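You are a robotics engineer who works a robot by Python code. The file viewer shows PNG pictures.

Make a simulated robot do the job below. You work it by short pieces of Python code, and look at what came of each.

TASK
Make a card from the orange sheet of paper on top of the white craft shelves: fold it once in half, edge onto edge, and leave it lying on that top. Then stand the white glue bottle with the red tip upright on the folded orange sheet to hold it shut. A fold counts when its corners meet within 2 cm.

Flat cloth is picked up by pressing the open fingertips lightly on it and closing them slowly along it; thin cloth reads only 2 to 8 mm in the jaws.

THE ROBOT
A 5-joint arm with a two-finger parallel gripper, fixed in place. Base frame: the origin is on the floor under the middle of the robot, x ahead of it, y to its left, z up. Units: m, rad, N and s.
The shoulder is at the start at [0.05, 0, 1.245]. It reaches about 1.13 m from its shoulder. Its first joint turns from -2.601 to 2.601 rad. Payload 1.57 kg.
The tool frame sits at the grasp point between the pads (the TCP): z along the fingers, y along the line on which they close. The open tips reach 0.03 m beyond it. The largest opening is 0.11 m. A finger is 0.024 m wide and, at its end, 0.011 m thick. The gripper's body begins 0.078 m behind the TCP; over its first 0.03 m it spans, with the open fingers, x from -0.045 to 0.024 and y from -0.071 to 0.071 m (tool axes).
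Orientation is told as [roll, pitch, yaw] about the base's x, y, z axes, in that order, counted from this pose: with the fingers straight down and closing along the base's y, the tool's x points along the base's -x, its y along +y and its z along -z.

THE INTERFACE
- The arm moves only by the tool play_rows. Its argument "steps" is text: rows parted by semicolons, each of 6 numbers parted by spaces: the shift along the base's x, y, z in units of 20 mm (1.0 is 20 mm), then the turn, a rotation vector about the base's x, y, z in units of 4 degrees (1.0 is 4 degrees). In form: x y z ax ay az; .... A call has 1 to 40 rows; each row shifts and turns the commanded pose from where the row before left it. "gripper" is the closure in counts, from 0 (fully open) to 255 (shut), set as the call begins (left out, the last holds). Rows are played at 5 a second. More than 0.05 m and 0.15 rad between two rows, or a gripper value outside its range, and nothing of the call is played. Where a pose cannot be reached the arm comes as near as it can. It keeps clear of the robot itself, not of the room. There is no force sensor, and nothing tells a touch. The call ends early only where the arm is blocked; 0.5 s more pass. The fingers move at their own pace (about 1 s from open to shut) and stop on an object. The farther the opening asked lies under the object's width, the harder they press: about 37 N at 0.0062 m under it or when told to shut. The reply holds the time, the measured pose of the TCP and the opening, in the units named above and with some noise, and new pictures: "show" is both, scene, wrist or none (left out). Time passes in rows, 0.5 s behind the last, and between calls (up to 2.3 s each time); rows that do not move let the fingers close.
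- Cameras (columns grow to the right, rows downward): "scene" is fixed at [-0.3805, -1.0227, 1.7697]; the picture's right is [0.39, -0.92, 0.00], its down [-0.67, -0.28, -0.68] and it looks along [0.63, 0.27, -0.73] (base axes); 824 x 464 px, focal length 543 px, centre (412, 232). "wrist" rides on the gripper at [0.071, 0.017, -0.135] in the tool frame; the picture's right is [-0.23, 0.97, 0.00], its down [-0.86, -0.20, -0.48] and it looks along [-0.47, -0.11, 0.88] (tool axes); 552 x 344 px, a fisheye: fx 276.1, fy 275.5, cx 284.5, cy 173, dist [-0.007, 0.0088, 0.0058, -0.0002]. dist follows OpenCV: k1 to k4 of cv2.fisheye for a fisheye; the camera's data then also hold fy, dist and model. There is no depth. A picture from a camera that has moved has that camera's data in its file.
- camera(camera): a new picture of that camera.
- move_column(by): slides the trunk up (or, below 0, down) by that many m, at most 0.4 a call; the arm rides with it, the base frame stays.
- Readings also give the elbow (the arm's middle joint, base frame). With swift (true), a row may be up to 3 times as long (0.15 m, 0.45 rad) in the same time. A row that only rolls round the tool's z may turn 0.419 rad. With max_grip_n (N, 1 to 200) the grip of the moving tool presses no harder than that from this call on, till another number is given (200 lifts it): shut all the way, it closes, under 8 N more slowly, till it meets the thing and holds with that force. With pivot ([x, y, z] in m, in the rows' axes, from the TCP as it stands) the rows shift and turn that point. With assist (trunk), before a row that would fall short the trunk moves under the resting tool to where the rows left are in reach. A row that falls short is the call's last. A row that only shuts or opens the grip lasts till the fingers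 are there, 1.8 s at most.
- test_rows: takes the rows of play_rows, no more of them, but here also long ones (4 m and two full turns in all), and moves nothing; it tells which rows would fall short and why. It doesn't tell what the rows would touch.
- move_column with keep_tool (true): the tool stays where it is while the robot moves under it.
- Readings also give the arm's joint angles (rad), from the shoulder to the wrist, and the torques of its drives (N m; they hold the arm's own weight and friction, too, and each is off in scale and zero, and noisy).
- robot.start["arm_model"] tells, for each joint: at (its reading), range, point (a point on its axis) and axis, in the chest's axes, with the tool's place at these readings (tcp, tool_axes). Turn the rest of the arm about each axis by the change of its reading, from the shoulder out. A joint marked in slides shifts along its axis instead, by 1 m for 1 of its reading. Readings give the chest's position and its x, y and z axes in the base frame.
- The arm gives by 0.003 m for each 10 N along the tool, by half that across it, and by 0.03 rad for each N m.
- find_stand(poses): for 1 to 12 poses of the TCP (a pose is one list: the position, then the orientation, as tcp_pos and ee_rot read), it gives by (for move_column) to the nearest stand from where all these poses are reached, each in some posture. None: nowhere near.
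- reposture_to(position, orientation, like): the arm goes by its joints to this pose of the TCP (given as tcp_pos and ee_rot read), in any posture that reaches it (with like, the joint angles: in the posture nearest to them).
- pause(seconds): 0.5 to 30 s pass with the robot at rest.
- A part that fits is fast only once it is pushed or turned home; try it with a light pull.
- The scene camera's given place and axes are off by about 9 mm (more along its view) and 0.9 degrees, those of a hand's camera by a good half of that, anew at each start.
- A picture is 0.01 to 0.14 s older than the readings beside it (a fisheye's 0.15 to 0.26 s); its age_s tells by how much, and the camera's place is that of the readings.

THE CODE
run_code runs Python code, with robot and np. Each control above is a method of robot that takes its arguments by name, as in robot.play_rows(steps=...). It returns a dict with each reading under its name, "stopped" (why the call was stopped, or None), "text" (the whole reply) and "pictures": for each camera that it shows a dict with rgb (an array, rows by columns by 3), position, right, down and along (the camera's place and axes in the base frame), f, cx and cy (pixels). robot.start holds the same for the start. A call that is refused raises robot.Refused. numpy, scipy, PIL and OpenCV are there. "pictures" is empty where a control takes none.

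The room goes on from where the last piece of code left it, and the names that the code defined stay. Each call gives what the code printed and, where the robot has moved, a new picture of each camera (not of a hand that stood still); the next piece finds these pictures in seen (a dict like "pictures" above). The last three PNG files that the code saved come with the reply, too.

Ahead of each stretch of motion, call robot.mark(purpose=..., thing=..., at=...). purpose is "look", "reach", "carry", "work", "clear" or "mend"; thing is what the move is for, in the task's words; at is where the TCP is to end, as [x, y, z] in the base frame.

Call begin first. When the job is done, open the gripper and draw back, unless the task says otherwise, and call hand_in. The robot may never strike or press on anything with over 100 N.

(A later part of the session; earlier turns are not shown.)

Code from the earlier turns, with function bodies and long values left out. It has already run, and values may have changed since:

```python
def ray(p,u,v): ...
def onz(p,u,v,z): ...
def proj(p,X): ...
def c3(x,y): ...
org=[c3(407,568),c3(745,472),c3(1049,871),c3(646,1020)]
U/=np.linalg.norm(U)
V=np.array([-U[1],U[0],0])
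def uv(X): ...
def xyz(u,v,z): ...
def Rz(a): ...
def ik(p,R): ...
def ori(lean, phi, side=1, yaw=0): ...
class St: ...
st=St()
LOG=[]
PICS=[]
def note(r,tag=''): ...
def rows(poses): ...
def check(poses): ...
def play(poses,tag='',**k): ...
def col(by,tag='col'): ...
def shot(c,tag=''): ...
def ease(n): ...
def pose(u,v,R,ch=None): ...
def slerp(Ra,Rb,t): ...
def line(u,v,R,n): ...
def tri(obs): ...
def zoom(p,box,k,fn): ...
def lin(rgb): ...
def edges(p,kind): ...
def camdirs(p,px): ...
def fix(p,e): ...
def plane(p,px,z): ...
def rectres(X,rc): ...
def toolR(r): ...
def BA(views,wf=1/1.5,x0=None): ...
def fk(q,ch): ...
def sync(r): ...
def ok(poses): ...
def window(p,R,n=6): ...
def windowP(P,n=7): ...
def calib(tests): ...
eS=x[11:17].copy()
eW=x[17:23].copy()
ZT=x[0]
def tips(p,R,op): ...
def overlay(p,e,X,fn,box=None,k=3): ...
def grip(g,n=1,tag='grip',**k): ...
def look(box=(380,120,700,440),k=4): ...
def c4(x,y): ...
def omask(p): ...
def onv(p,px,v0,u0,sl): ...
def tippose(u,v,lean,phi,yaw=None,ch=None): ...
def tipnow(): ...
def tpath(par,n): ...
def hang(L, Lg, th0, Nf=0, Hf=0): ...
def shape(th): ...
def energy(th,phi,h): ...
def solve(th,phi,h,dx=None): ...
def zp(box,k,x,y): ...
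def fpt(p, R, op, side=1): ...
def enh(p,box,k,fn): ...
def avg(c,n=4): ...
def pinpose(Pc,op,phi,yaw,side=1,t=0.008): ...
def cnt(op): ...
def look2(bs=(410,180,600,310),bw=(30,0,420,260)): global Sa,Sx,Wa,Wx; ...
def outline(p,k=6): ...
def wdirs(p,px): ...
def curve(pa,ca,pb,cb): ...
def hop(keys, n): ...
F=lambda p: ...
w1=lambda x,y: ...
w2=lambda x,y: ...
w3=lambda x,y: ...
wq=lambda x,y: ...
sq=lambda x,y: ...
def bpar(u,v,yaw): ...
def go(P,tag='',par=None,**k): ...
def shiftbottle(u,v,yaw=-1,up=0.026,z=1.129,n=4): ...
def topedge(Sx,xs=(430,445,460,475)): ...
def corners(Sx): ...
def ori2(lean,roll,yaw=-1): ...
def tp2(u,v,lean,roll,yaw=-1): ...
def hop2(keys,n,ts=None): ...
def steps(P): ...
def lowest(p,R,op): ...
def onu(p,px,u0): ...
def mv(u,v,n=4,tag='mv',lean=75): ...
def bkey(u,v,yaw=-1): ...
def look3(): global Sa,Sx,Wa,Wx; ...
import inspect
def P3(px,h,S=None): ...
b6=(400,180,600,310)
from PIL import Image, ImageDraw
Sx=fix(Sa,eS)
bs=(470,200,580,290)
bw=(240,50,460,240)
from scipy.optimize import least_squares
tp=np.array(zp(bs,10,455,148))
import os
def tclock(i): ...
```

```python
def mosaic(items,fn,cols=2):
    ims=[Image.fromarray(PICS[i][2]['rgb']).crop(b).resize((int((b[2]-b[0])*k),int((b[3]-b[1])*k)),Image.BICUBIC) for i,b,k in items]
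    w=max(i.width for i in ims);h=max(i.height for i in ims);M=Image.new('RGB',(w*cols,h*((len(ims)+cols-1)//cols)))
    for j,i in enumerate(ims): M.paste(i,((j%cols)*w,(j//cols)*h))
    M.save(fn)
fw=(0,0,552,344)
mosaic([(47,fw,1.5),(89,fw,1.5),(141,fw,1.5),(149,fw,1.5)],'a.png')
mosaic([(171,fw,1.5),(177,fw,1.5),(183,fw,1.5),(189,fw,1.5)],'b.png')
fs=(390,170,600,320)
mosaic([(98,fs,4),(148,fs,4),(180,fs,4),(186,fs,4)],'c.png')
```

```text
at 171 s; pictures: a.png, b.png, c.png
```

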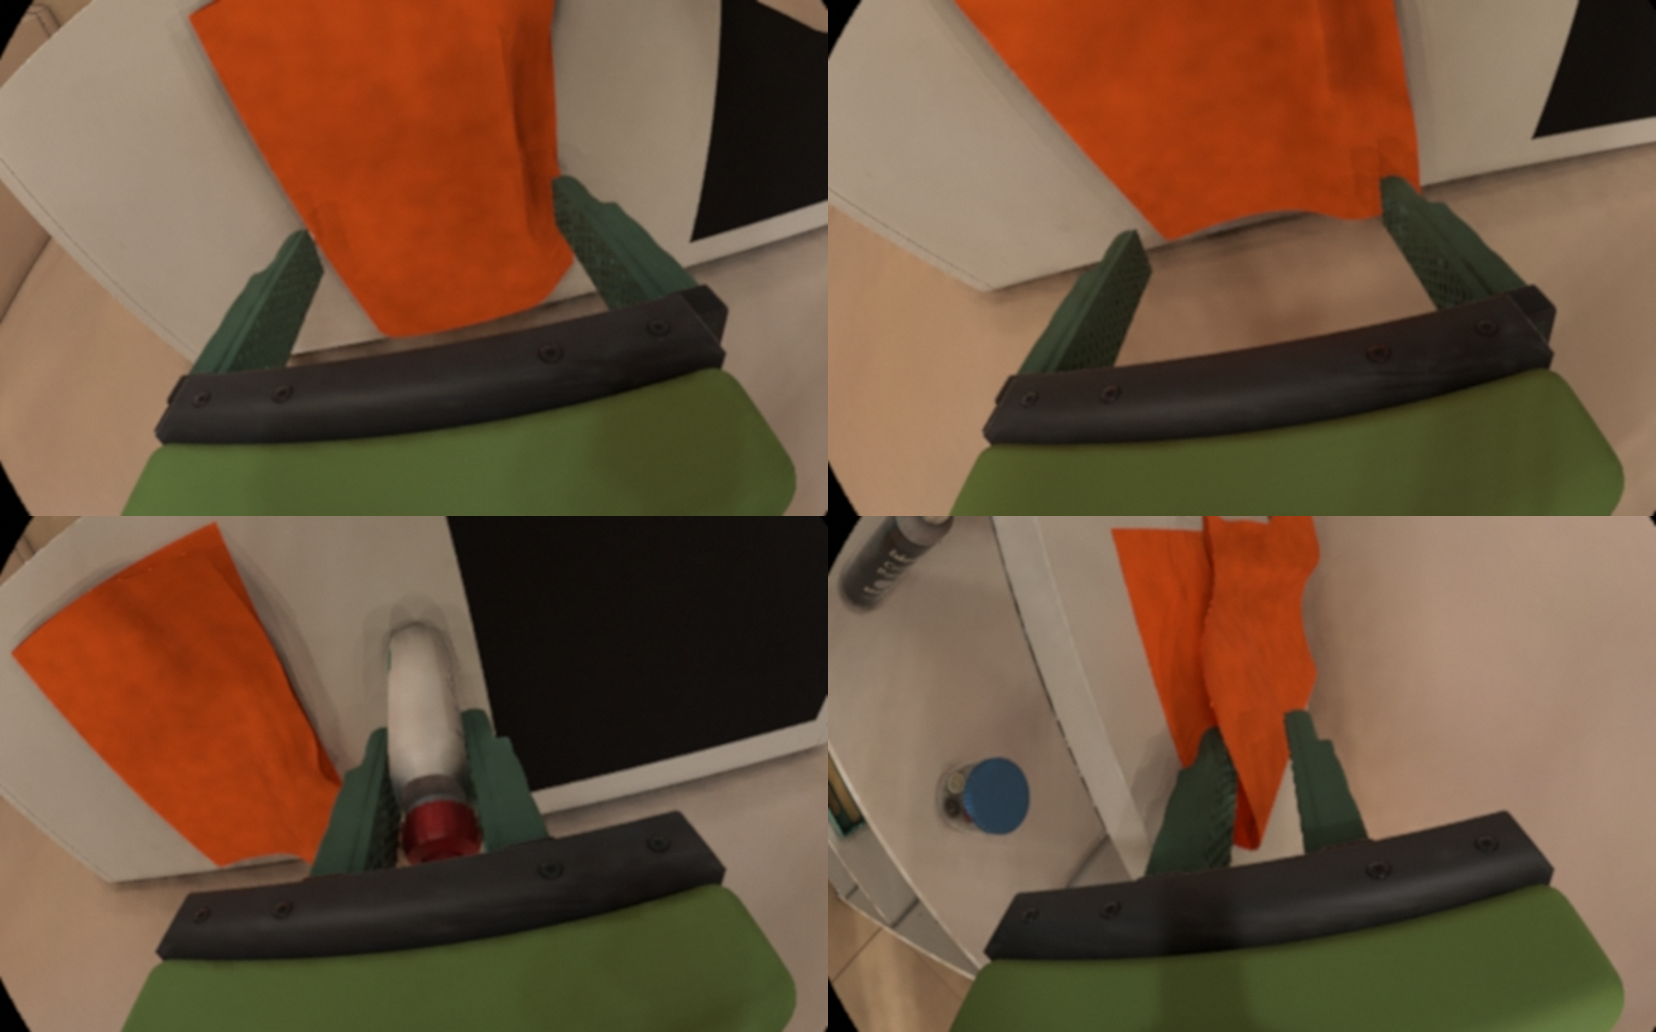

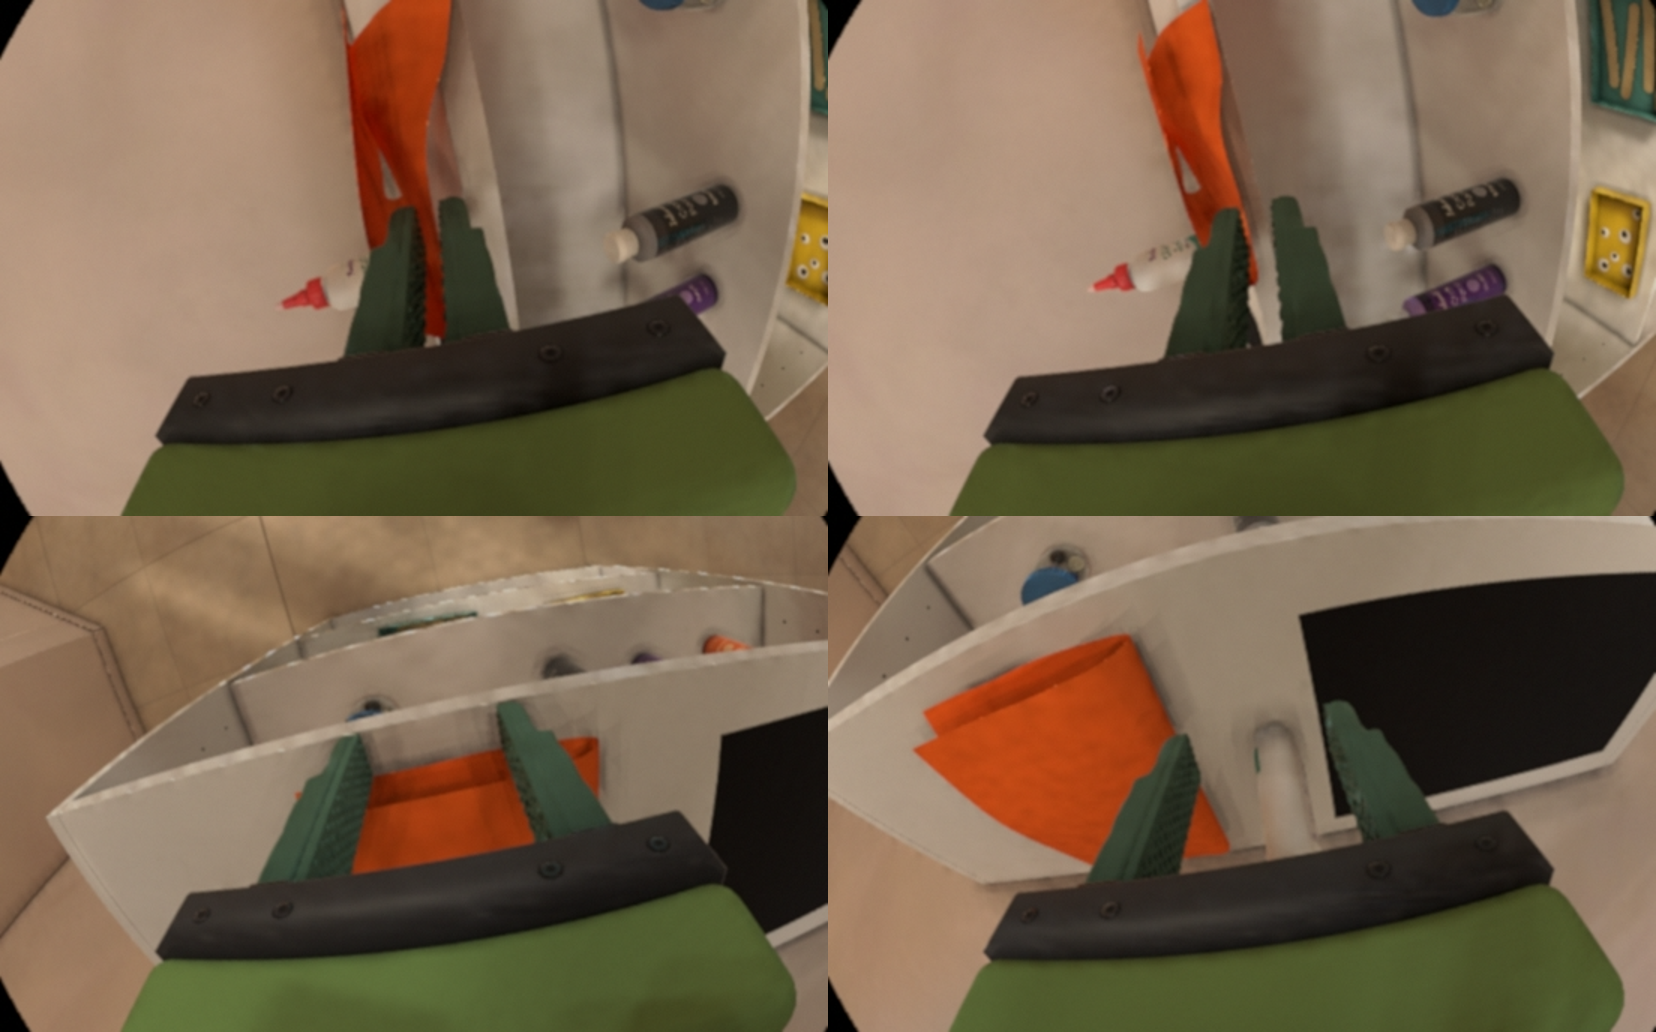

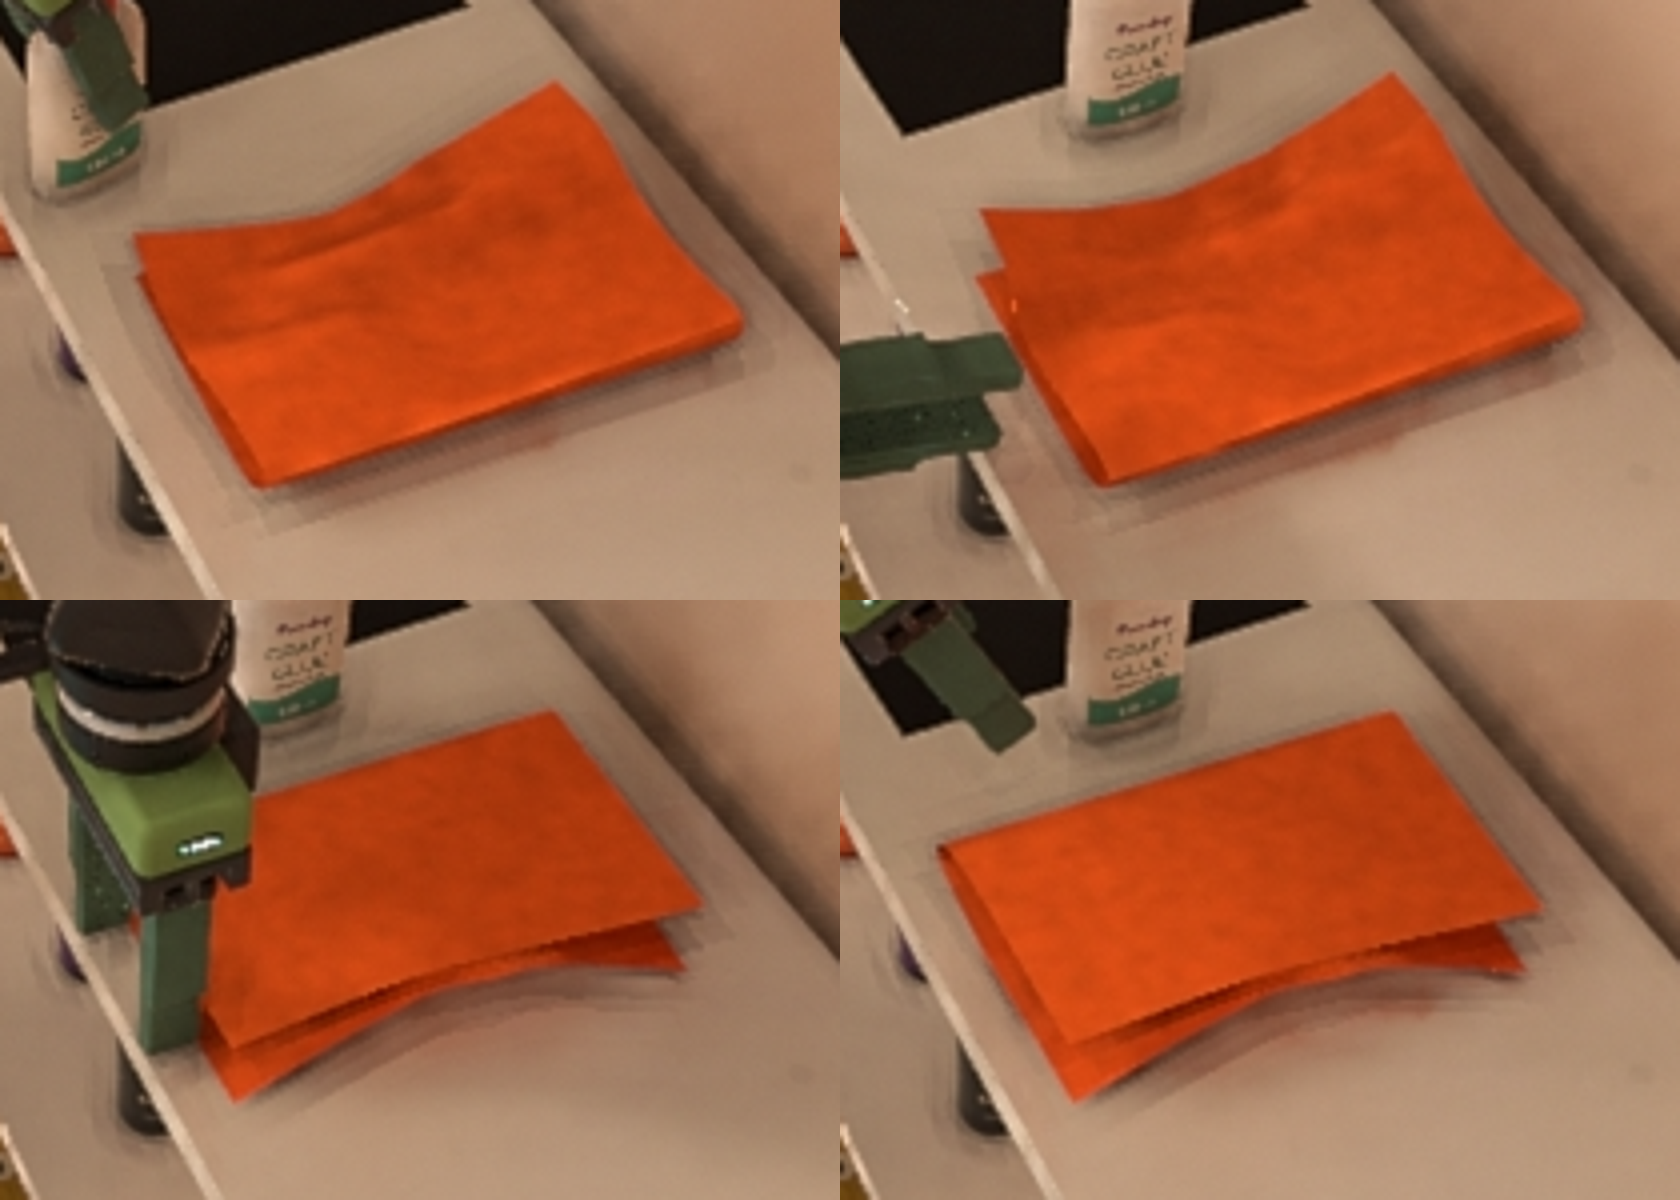

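```python
print(org)
try:
    S00=fix(robot.start['pictures']['scene'],eS)
    print(uv(plane(S00,np.array(org,float),ZT)[0]))
except Exception as ex: print(ex)
Sq=fix(PICS[98][2],eS)
for nm,xy,hs in (('valley a',(260,270),(0.002,0.006)),('valley m',(360,225),(0.002,0.006)),('valley b',(460,190),(0.002,0.006)),('edge m',(320,210),(0.002,0.006,0.012)),('edge m2',(370,192),(0.002,0.006,0.012)),('v2',(300,322),(0.002,0.01)),('fold',(500,408),(0.005,0.01))):
    print(nm,[P3(zp(fs,4,*xy),h,Sq).round(4) for h in hs])
for nm,xy in (('edge',(250,772)),('edge',(350,742)),('edge',(450,712)),('edge',(550,680)),('base',(300,725)),('base',(380,698))):
    print(nm,[P3(zp(bs,10,*xy),h).round(4) for h in (0.001,0.004)])
for i in range(94,103): print(LOG[i][0],LOG[i][1]['joint torques'],LOG[i][1]['joint angles'],LOG[i][1]['tcp_pos'][2]-LOG[i][1]['chest position'][2])
zoom(PICS[98][2],(410,180,540,270),9,'a.png')
mosaic([(8,(400,150,620,330),4),(11,fw,1.5),(7,fw,1.5),(3,fw,1.5)],'b.png')
```

```text
[(435.33333333333337, 249.0), (548.0, 217.0), (649.3333333333333, 350.0), (515.0, 399.6666666666667)]
[[0.4914 0.0507 1.0503]
 [0.5034 0.2763 1.0503]
 [0.8033 0.2602 1.0503]
 [0.7916 0.034  1.0503]]
valley a [array([0.4812, 0.0936, 1.0523]), array([0.4844, 0.0918, 1.0563])]
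valley m [array([0.4744, 0.1479, 1.0523]), array([0.4777, 0.1458, 1.0563])]
valley b [array([0.4731, 0.201 , 1.0523]), array([0.4764, 0.1986, 1.0563])]
edge m [array([0.4586, 0.1356, 1.0523]), array([0.462 , 0.1335, 1.0563]), array([0.467 , 0.1304, 1.0623])]
edge m2 [array([0.4576, 0.1622, 1.0523]), array([0.4609, 0.16  , 1.0563]), array([0.4659, 0.1566, 1.0623])]
v2 [array([0.5159, 0.0959, 1.0523]), array([0.5219, 0.0922, 1.0603])]
fold [array([0.5947, 0.1497, 1.0553]), array([0.5979, 0.147 , 1.0603])]
edge [array([0.5882, 0.1152, 1.0513]), array([0.5901, 0.1138, 1.0543])]
edge [array([0.5893, 0.1339, 1.0513]), array([0.5912, 0.1323, 1.0543])]
edge [array([0.5904, 0.1527, 1.0513]), array([0.5923, 0.1511, 1.0543])]
edge [array([0.5911, 0.1719, 1.0513]), array([0.5931, 0.1702, 1.0543])]
base [array([0.5827, 0.128 , 1.0513]), array([0.5847, 0.1265, 1.0543])]
base [array([0.583 , 0.1434, 1.0513]), array([0.585 , 0.1418, 1.0543])]
in [-0.32, -0.02, -0.01, -0.37, 0.27, 0.57, 0.04] [1.29, 0.0, 0.0, 0.248, 0.274, -1.119, -0.559] -0.20530000000000004
grip [-0.13, -0.02, -0.02, 0.4, 0.43, 0.48, 0.02] [1.288, 0.0, 0.0, 0.246, 0.272, -1.117, -0.559] -0.20510000000000006
col [-0.1, -0.04, -0.02, -0.19, 0.41, 0.64, 0.0] [1.29, 0.0, 0.0, 0.248, 0.272, -1.119, -0.559] -0.20619999999999994
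carry [-0.39, -0.03, -0.01, -0.2, 0.43, 0.62, 0.05] [1.471, 0.0, 0.0, 0.335, 0.335, -1.159, -0.714] -0.20540000000000003
col [0.17, -0.04, -0.01, 0.12, 0.46, 0.47, 0.02] [1.471, 0.0, 0.0, 0.335, 0.335, -1.159, -0.714] -0.20619999999999994
col [0.35, 0.0, 0.0, 0.18, 0.52, 0.4, -0.03] [1.471, 0.0, 0.0, 0.335, 0.335, -1.159, -0.714] -0.20589999999999997
col [-0.39, -0.02, -0.02, -0.55, 0.29, 0.36, 0.04] [1.471, 0.0, 0.0, 0.337, 0.335, -1.164, -0.712] -0.20720000000000005
grip [-0.16, -0.02, 0.01, -0.09, 0.4, 0.44, 0.0] [1.47, 0.0, 0.0, 0.337, 0.333, -1.168, -0.71] -0.20700000000000007
back [0.4, -0.01, 0.01, 0.29, 0.39, 0.32, -0.01] [1.567, 0.0, 0.0, 0.257, 0.372, -1.197, -0.808] -0.2065999999999999
at 171 s; pictures: a.png, b.png
```

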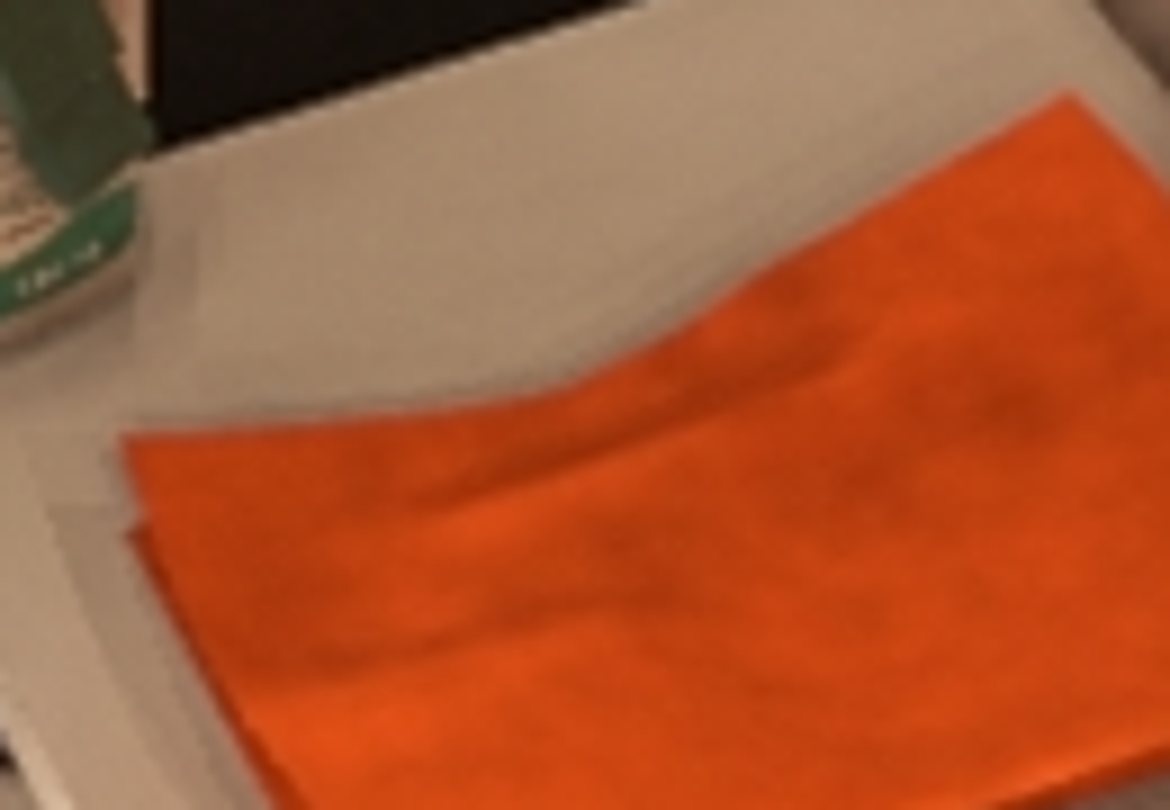

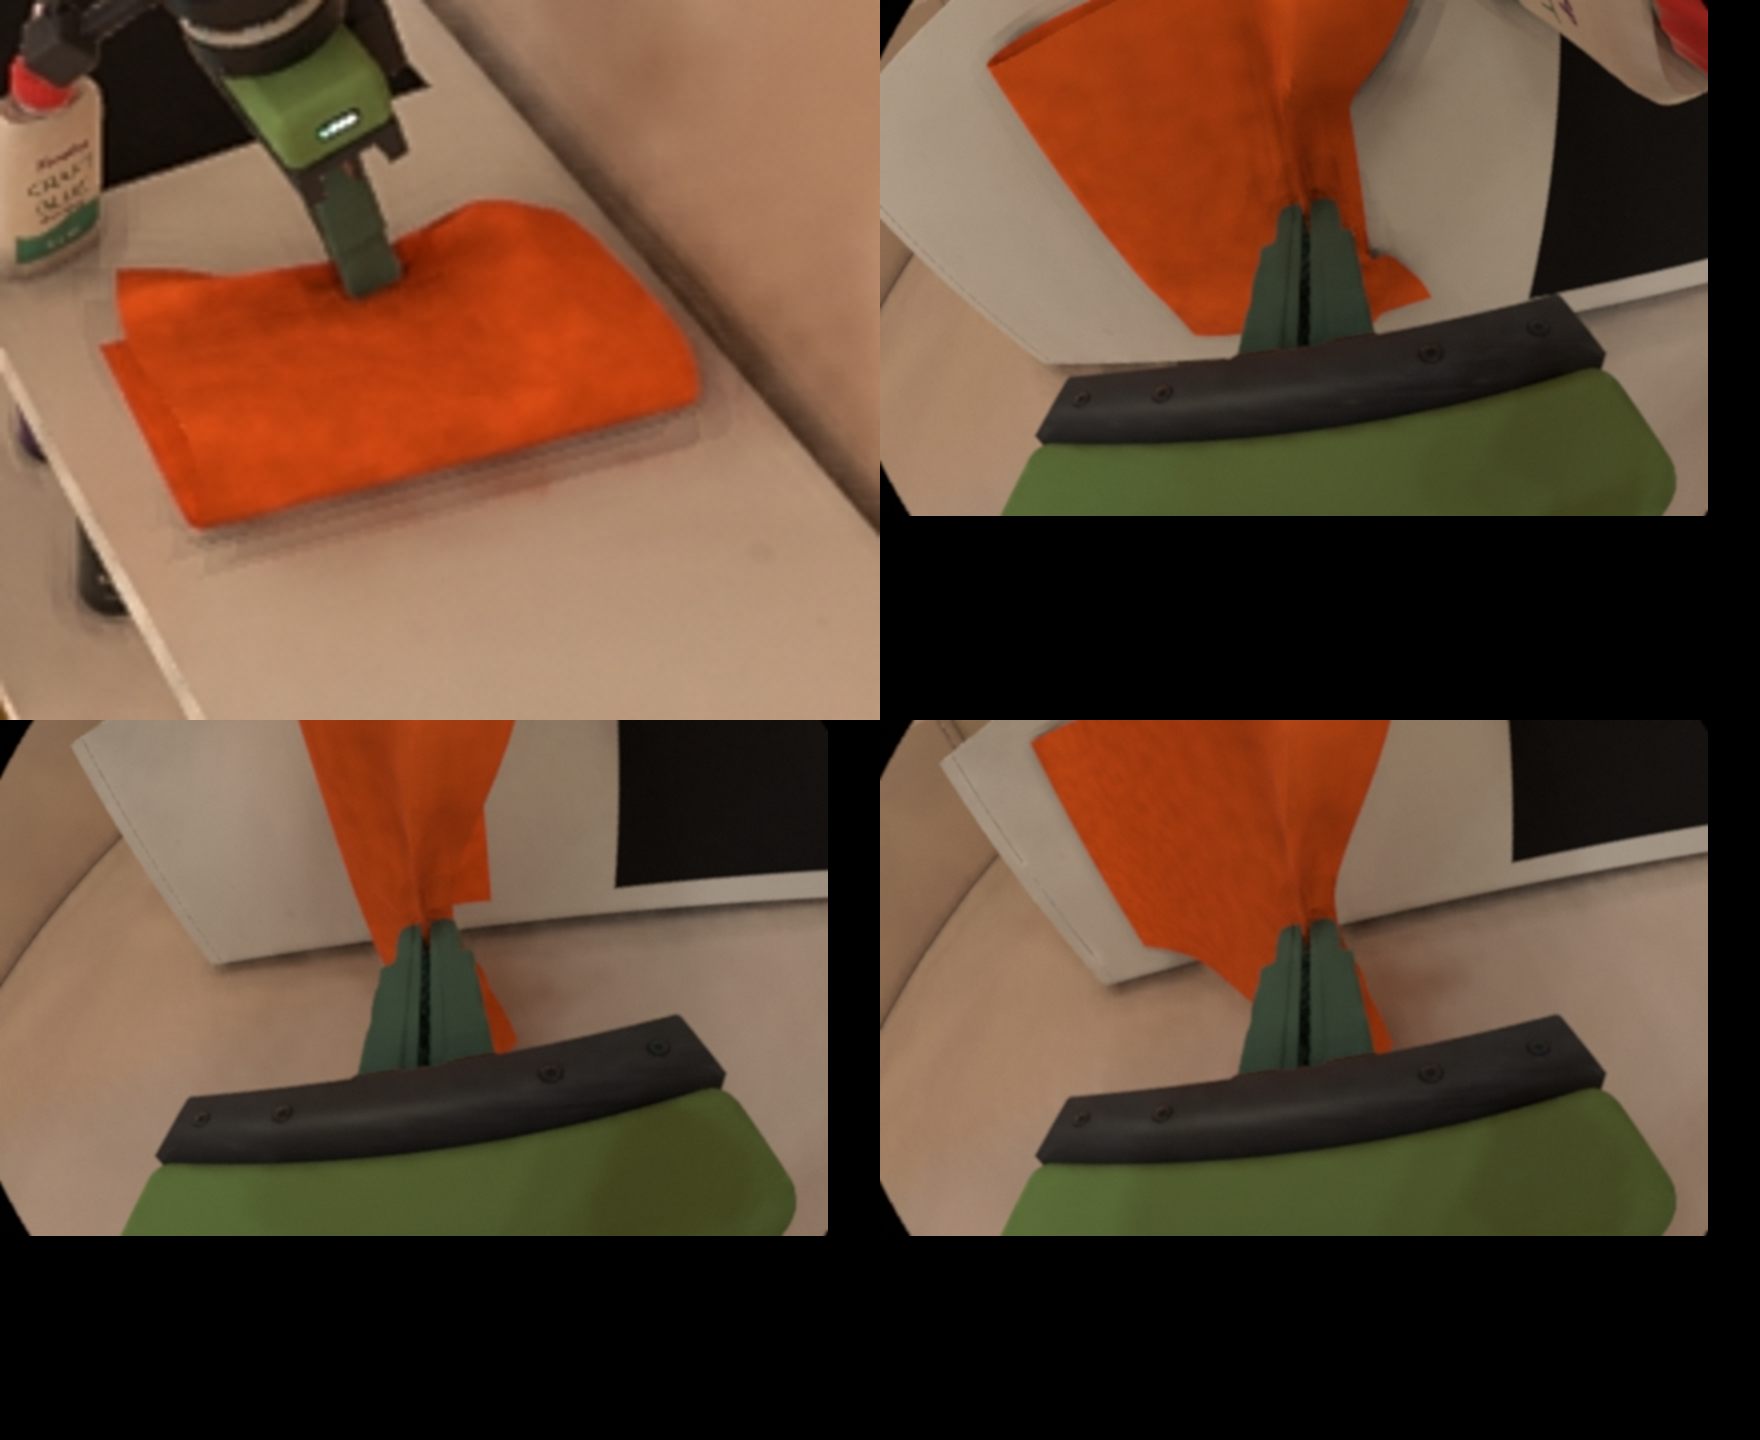

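```python
def tippx(n=4,guess=(515,215)):
    S=avg('scene',n);im=S['rgb'].astype(float)
    x0,y0=int(guess[0])-14,int(guess[1])-18
    c=im[y0:y0+26,x0:x0+28]
    w=np.clip(c[...,2]-110,0,None)*(c[...,0]>200)
    yy,xx=np.mgrid[:26,:28]
    return np.array([x0+(w*xx).sum()/w.sum(),y0+(w*yy).sum()/w.sum()]),S
t0,_=tippx();print(t0)
r=robot.pause(seconds=15);print(r['clock'])
t1,S=tippx();print(t1)
zoom(S,bs,10,'a.png')
```

```text
[513.5636 215.8364]
185.9
[513.5566 215.8471]
at 186 s; pictures: scene, wrist, a.png
```

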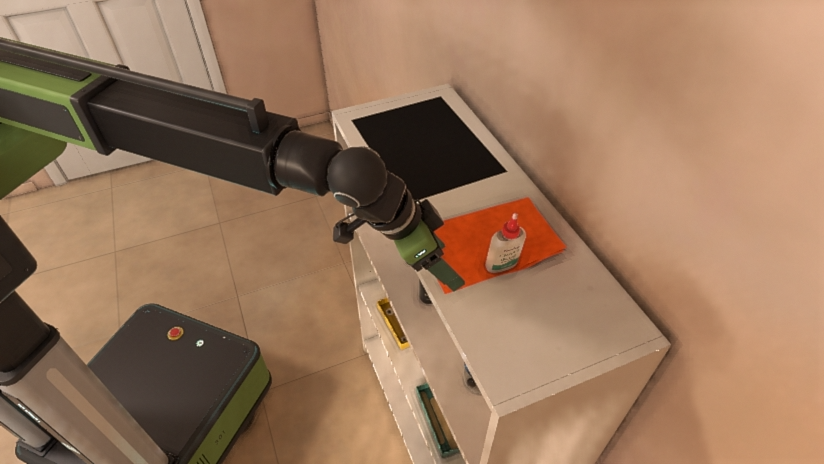

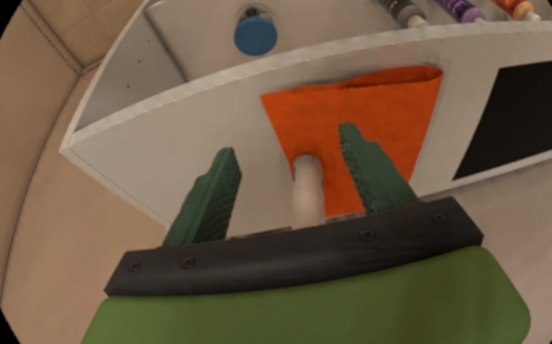

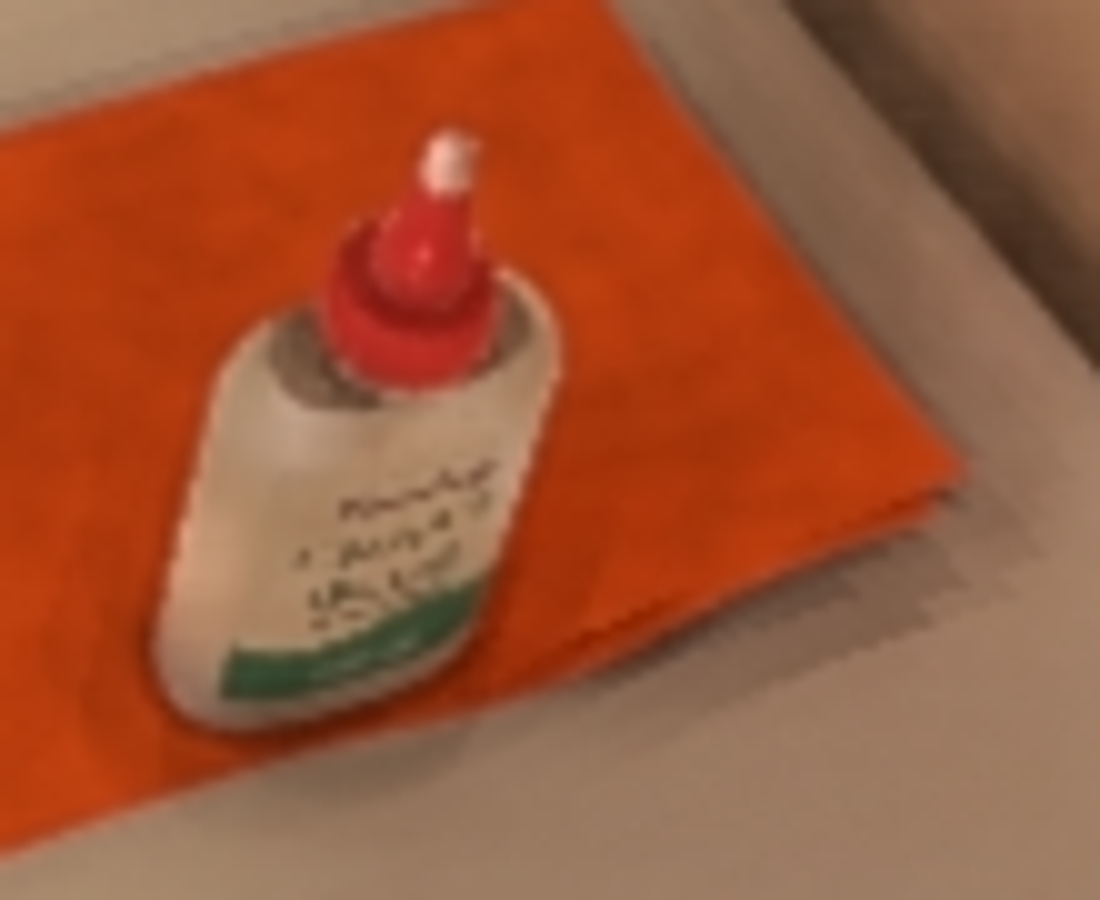

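```python
Wa=avg('wrist',6);Wx=fix(Wa,eW)
im=Wa['rgb'].astype(float)
zoom(Wa,(270,140,345,240),10,'a.png')
bb=(270,140,345,240)
rat=im[...,2]/(im[...,0]+1)
for y in range(158,226,6):
    row=rat[y,300:335];s=None
    for j in range(len(row)-1):
        if row[j]>0.42>=row[j+1]: s=300+j+(row[j]-0.42)/(row[j]-row[j+1]);break
    if s: print(y,round(s,2),onv(Wx,np.array([[s,y]]),0.128,0.569,0)[0])
# tip height on the bare top
Sb=fix(PICS[0][2],eS)
mosaic([(148,(430,100,510,215),8),(192,(470,185,550,300),8),(207,(470,185,550,300),8)],'b.png',3)
```

```text
158 315.68 [0.5597 0.128  1.0484]
164 319.45 [0.5572 0.128  1.0568]
170 320.87 [0.5571 0.128  1.0643]
176 321.8 [0.5575 0.128  1.0715]
182 321.89 [0.5587 0.128  1.0782]
188 322.45 [0.5593 0.128  1.085 ]
194 323.02 [0.56   0.128  1.0916]
200 323.41 [0.5608 0.128  1.098 ]
206 323.5 [0.5618 0.128  1.1042]
212 323.8 [0.5626 0.128  1.1103]
at 186 s; pictures: a.png, b.png
```

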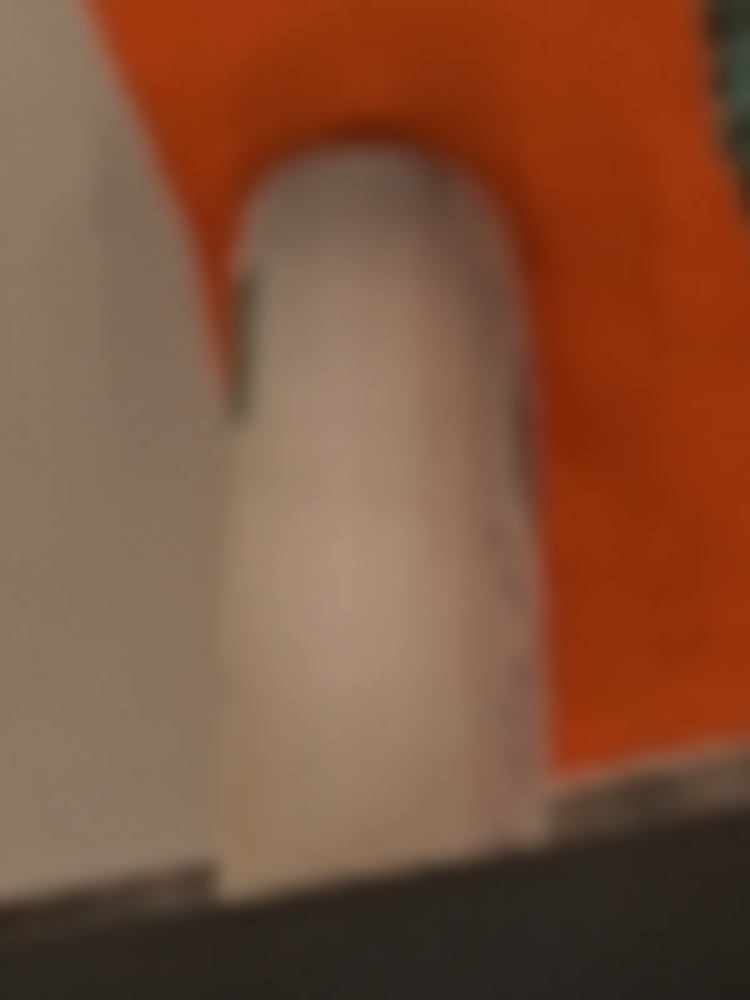

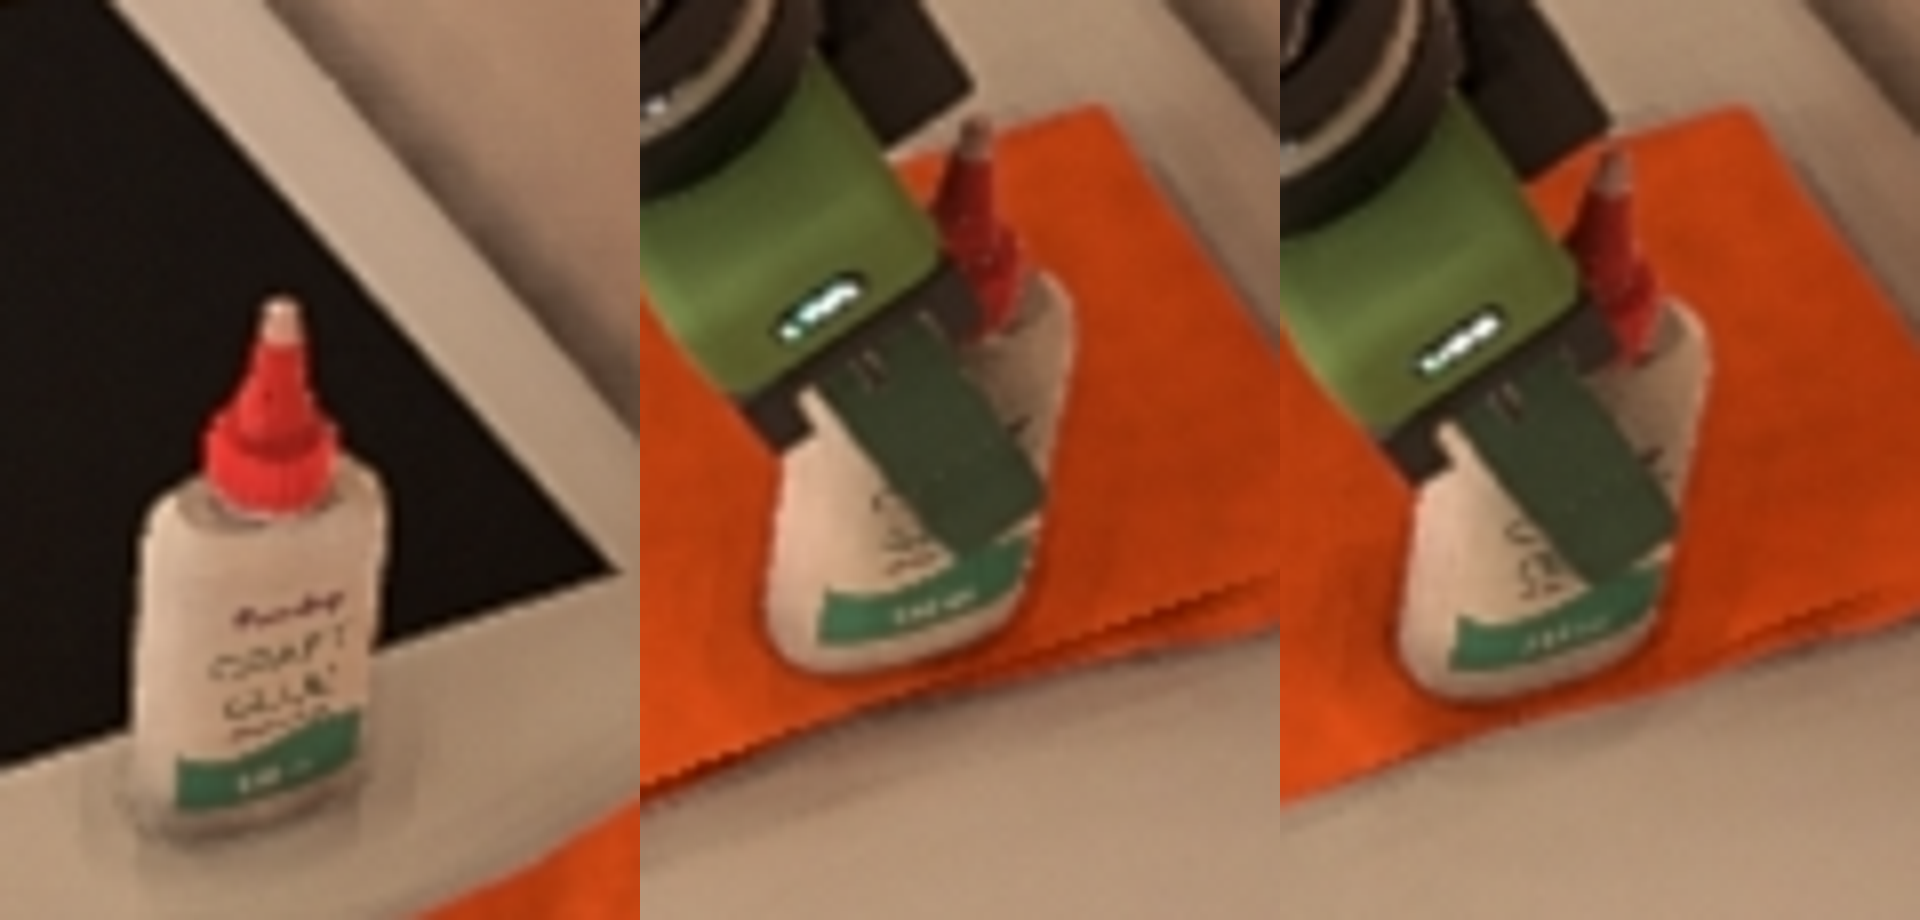

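```python
Sa=avg('scene',6);Sx=fix(Sa,eS)
X,e=tri([(Wx,*zp(bw,5,95,222)),(Sx,*zp(b6,6,268,686))]);Fc=uv(X)[0];print('front corner',Fc,e)
for nm,xy in (('upper back',(970,467)),('lower back',(942,515))):
    print(nm)
    for h in (0.01,0.015,0.02,0.025,0.03):
        q=P3(zp(bs,10,*xy),h);print('  ',h,q,np.linalg.norm(q-Fc).round(4))
for nm,xy in (('fold apex',(1016,108)),('top near fold',(930,152)),('bottom near fold',(890,73)),('hump lower',(520,160)),('upper mid',(560,185))):
    print(nm,onv(Wx,np.array([zp(bw,5,*xy)]),0.024,0.52,-0.04)[0])
# back edge in wrist picture against back edge in scene picture
wb=[zp(bw,5,430,836),zp(bw,5,520,820),zp(bw,5,615,802)]
sb=np.array([zp(bs,10,*xy) for xy in ((605,0),(700,140),(800,262),(890,375),(970,467))])
for w in wb:
    best=None
    for t in np.linspace(0,len(sb)-1,200):
        s=[np.interp(t,range(len(sb)),sb[:,k]) for k in (0,1)]
        X,e=tri([(Wx,*w),(Sx,*s)])
        if best is None or e[0]<best[1]: best=(uv(X)[0],e[0],t)
    print('back edge',best)
```

```text
front corner [0.5869 0.0219 1.0512] [0.0005030163613143668, 0.0005030163613142395]
upper back
   0.01 [0.5849 0.2591 1.0603] 0.2374
   0.015 [0.5882 0.2556 1.0653] 0.2342
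   0.02 [0.5915 0.2521 1.0703] 0.2311
   0.025 [0.5949 0.2486 1.0753] 0.2282
   0.03 [0.5982 0.2451 1.0803] 0.2255
lower back
   0.01 [0.5923 0.2483 1.0603] 0.2267
   0.015 [0.5956 0.2449 1.0653] 0.2236
   0.02 [0.5988 0.2415 1.0703] 0.2208
   0.025 [0.6021 0.2381 1.0753] 0.2181
   0.03 [0.6054 0.2346 1.0803] 0.2156
fold apex [0.4428 0.0271 1.0644]
top near fold [0.4622 0.0263 1.0715]
bottom near fold [0.4598 0.0264 1.0522]
hump lower [0.5232 0.0239 1.0584]
upper mid [0.5191 0.024  1.0654]
back edge (array([0.5677, 0.2557, 1.0647]), 4.483178993276116e-05, np.float64(3.1557788944723617))
back edge (array([0.5416, 0.2553, 1.066 ]), 7.457428193895814e-05, np.float64(2.21105527638191))
back edge (array([0.514 , 0.2547, 1.0675]), 5.84358884599044e-05, np.float64(1.3266331658291457))
at 186 s; pictures: none, as the robot has not moved
```

```python
k_in=bkey(0.570,0.138,-3)
Pin=hop2([k_in],7)
sv=st.par2.copy()
st.par2=np.array(k_in,float)
ks=[bkey(0.570-0.005*s,0.138+0.003*s,-3-50*s) for s in (0.25,0.5,0.75,1)]
Prot=hop2(ks,10)
st.par2=sv
check(Pin+Prot)
print(ks[-1], [uv(p[0])[0] for p in Prot[-1:]])
```

```text
q min [ 1.3382  0.2591 -0.2013 -1.1893 -0.8027  1.3351] max [ 1.5577  0.3362  0.3679 -1.0472  0.4114  1.3351]
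every row is in reach
(np.float64(0.5713890840803784), np.float64(0.14581452018521646), 30, 0, -53) [array([0.5594, 0.1368, 1.129 ])]
at 186 s; pictures: scene, wrist
```

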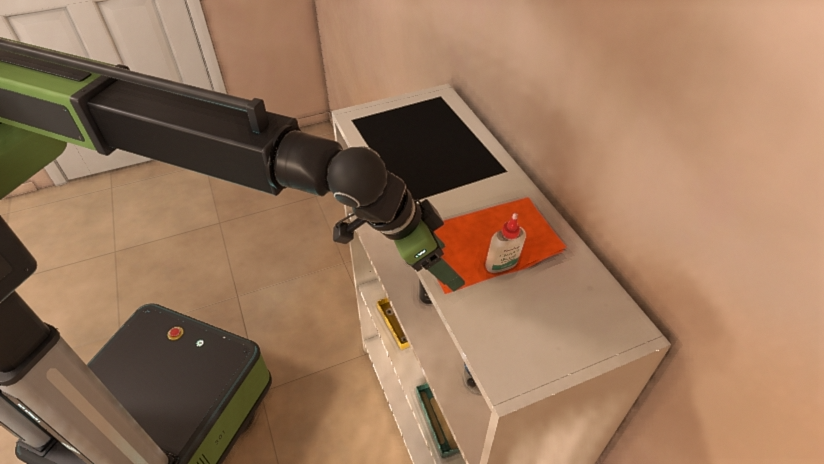

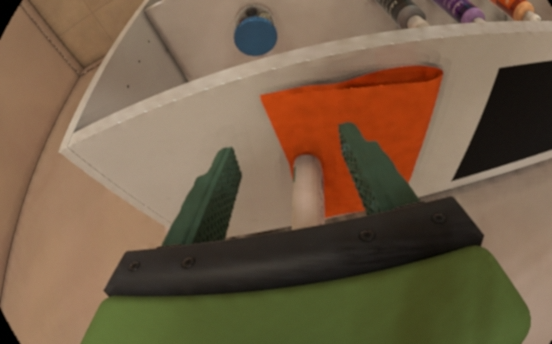

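```python
robot.mark(purpose="mend",thing="white glue bottle with the red tip",at=[float(x) for x in Pin[-1][0]])
r=go(Pin,'in',gripper=cnt(0.085));st.par2=np.array(k_in,float)
r=grip(255,1,max_grip_n=12)
if r['opening']>0.031: r=grip(255,3)
look3()
```

```text
in t 187.6 stop None uvz [0.5713 0.1296 1.1281] cmd [0.5696 0.131  1.129 ] dR [ 0.56  0.04 -0.04] op 0.0851 ch 1.3373
   q [1.471, 0.0, 0.0, 0.337, 0.333, -1.169, -0.71] tq [-0.35, -0.03, -0.02, 0.27, 0.42, 0.52, 0.02]
grip t 192.0 stop None uvz [0.5716 0.1299 1.1277] cmd [0.5696 0.131  1.129 ] dR [ 0.07  0.06 -0.07] op 0.0285 ch 1.3337
   q [1.471, 0.0, 0.0, 0.337, 0.333, -1.161, -0.714] tq [-0.16, -0.03, 0.03, -0.08, 0.22, 0.52, 0.01]
at 192 s; pictures: scene, wrist, a.png
```

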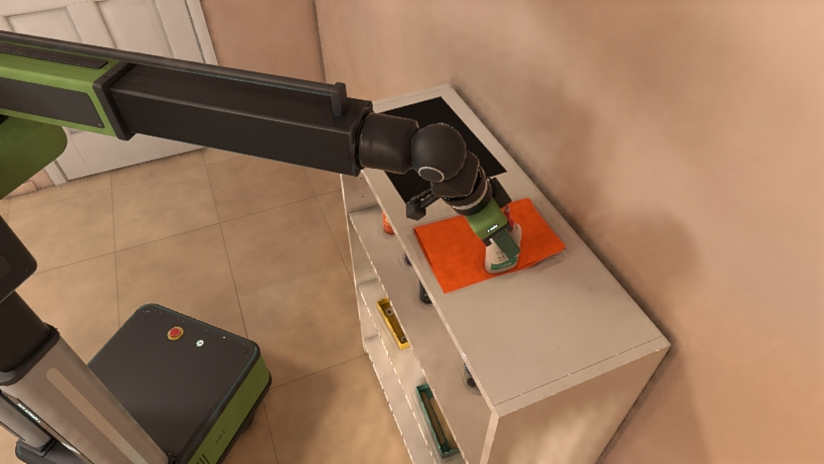

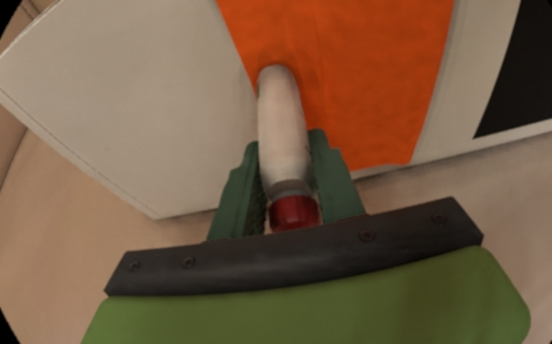

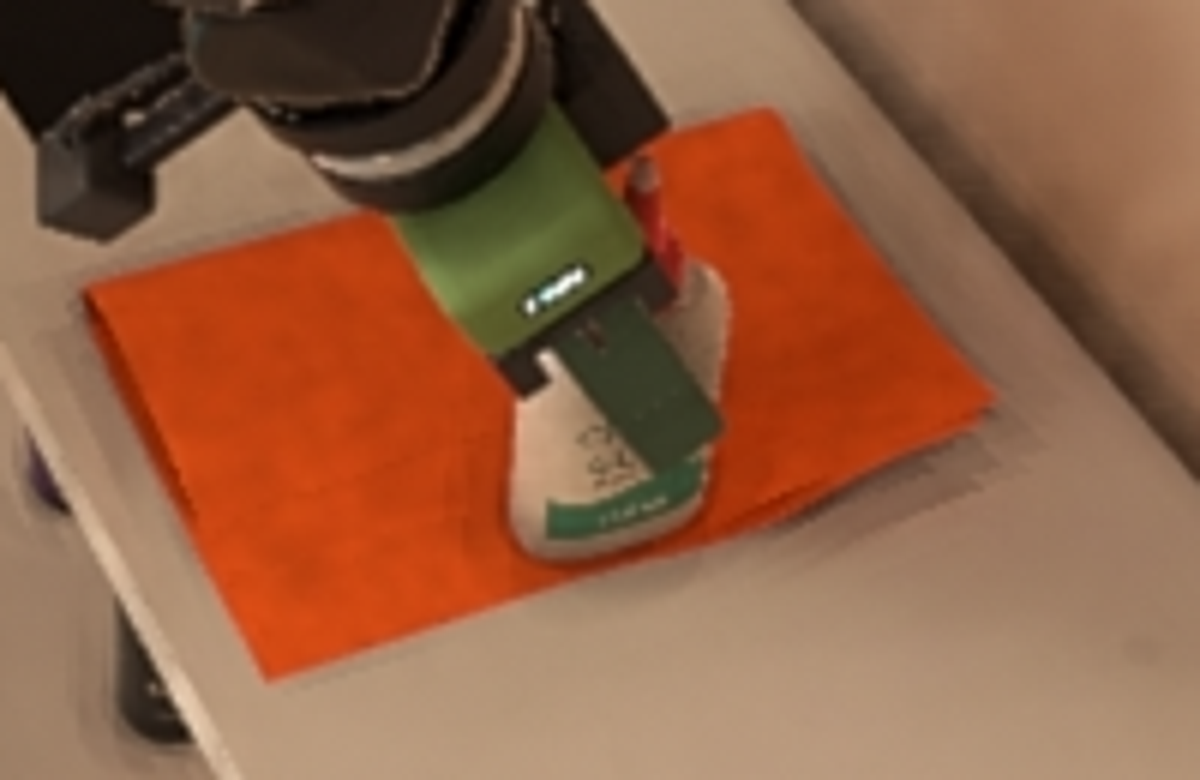

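```python
def bkey2(u,v,yaw,lean,off):
    R=ori2(lean,0,yaw);g=xyz(u,v,0)-off*(Rz(np.radians(yaw))@V);t=uv(g+0.03*R[:,2])[0];return (t[0],t[1],lean,0,yaw)
ks=[bkey2(0.570-0.0055*s,0.138+0.003*s,-3-50*s,30-3.2*s,0.007-0.004*s) for s in (0.25,0.5,0.75,1)]
fin=tp2(*ks[-1])[0]
robot.mark(purpose="mend",thing="white glue bottle with the red tip",at=[float(fin[0]),float(fin[1]),1.126])
col(0.046)
P=hop2(ks,10)
assert ok(P)
r=go(P,'turn');st.par2=np.array(ks[-1],float)
r=col(1.134-st.p[2])
look3()
```

```text
col t 193.1 stop None uvz [0.5714 0.1295 1.1742] cmd [0.5696 0.131  1.175 ] dR [ 0.08  0.21 -0.13] op 0.0285 ch 1.3805
   q [1.471, 0.0, 0.0, 0.337, 0.33, -1.161, -0.712] tq [-0.4, -0.02, -0.01, 0.17, 0.45, 0.65, 0.03]
turn t 195.6 stop None uvz [0.5656 0.1376 1.1685] cmd [0.5621 0.1392 1.1687] dR [ 0.02 -0.16 -0.01] op 0.0285 ch 1.3804
   q [1.347, 0.0, 0.0, 0.335, -0.168, -1.134, 0.389] tq [-0.39, 0.01, -0.01, 0.09, -0.3, 0.54, 0.02]
col t 196.6 stop None uvz [0.565  0.1389 1.1339] cmd [0.5621 0.1392 1.134 ] dR [ 0.01 -0.26  0.04] op 0.0285 ch 1.3476
   q [1.347, 0.0, 0.0, 0.335, -0.169, -1.134, 0.393] tq [0.47, -0.05, -0.02, -0.11, -0.17, 0.61, -0.02]
at 197 s; pictures: scene, wrist, a.png
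```

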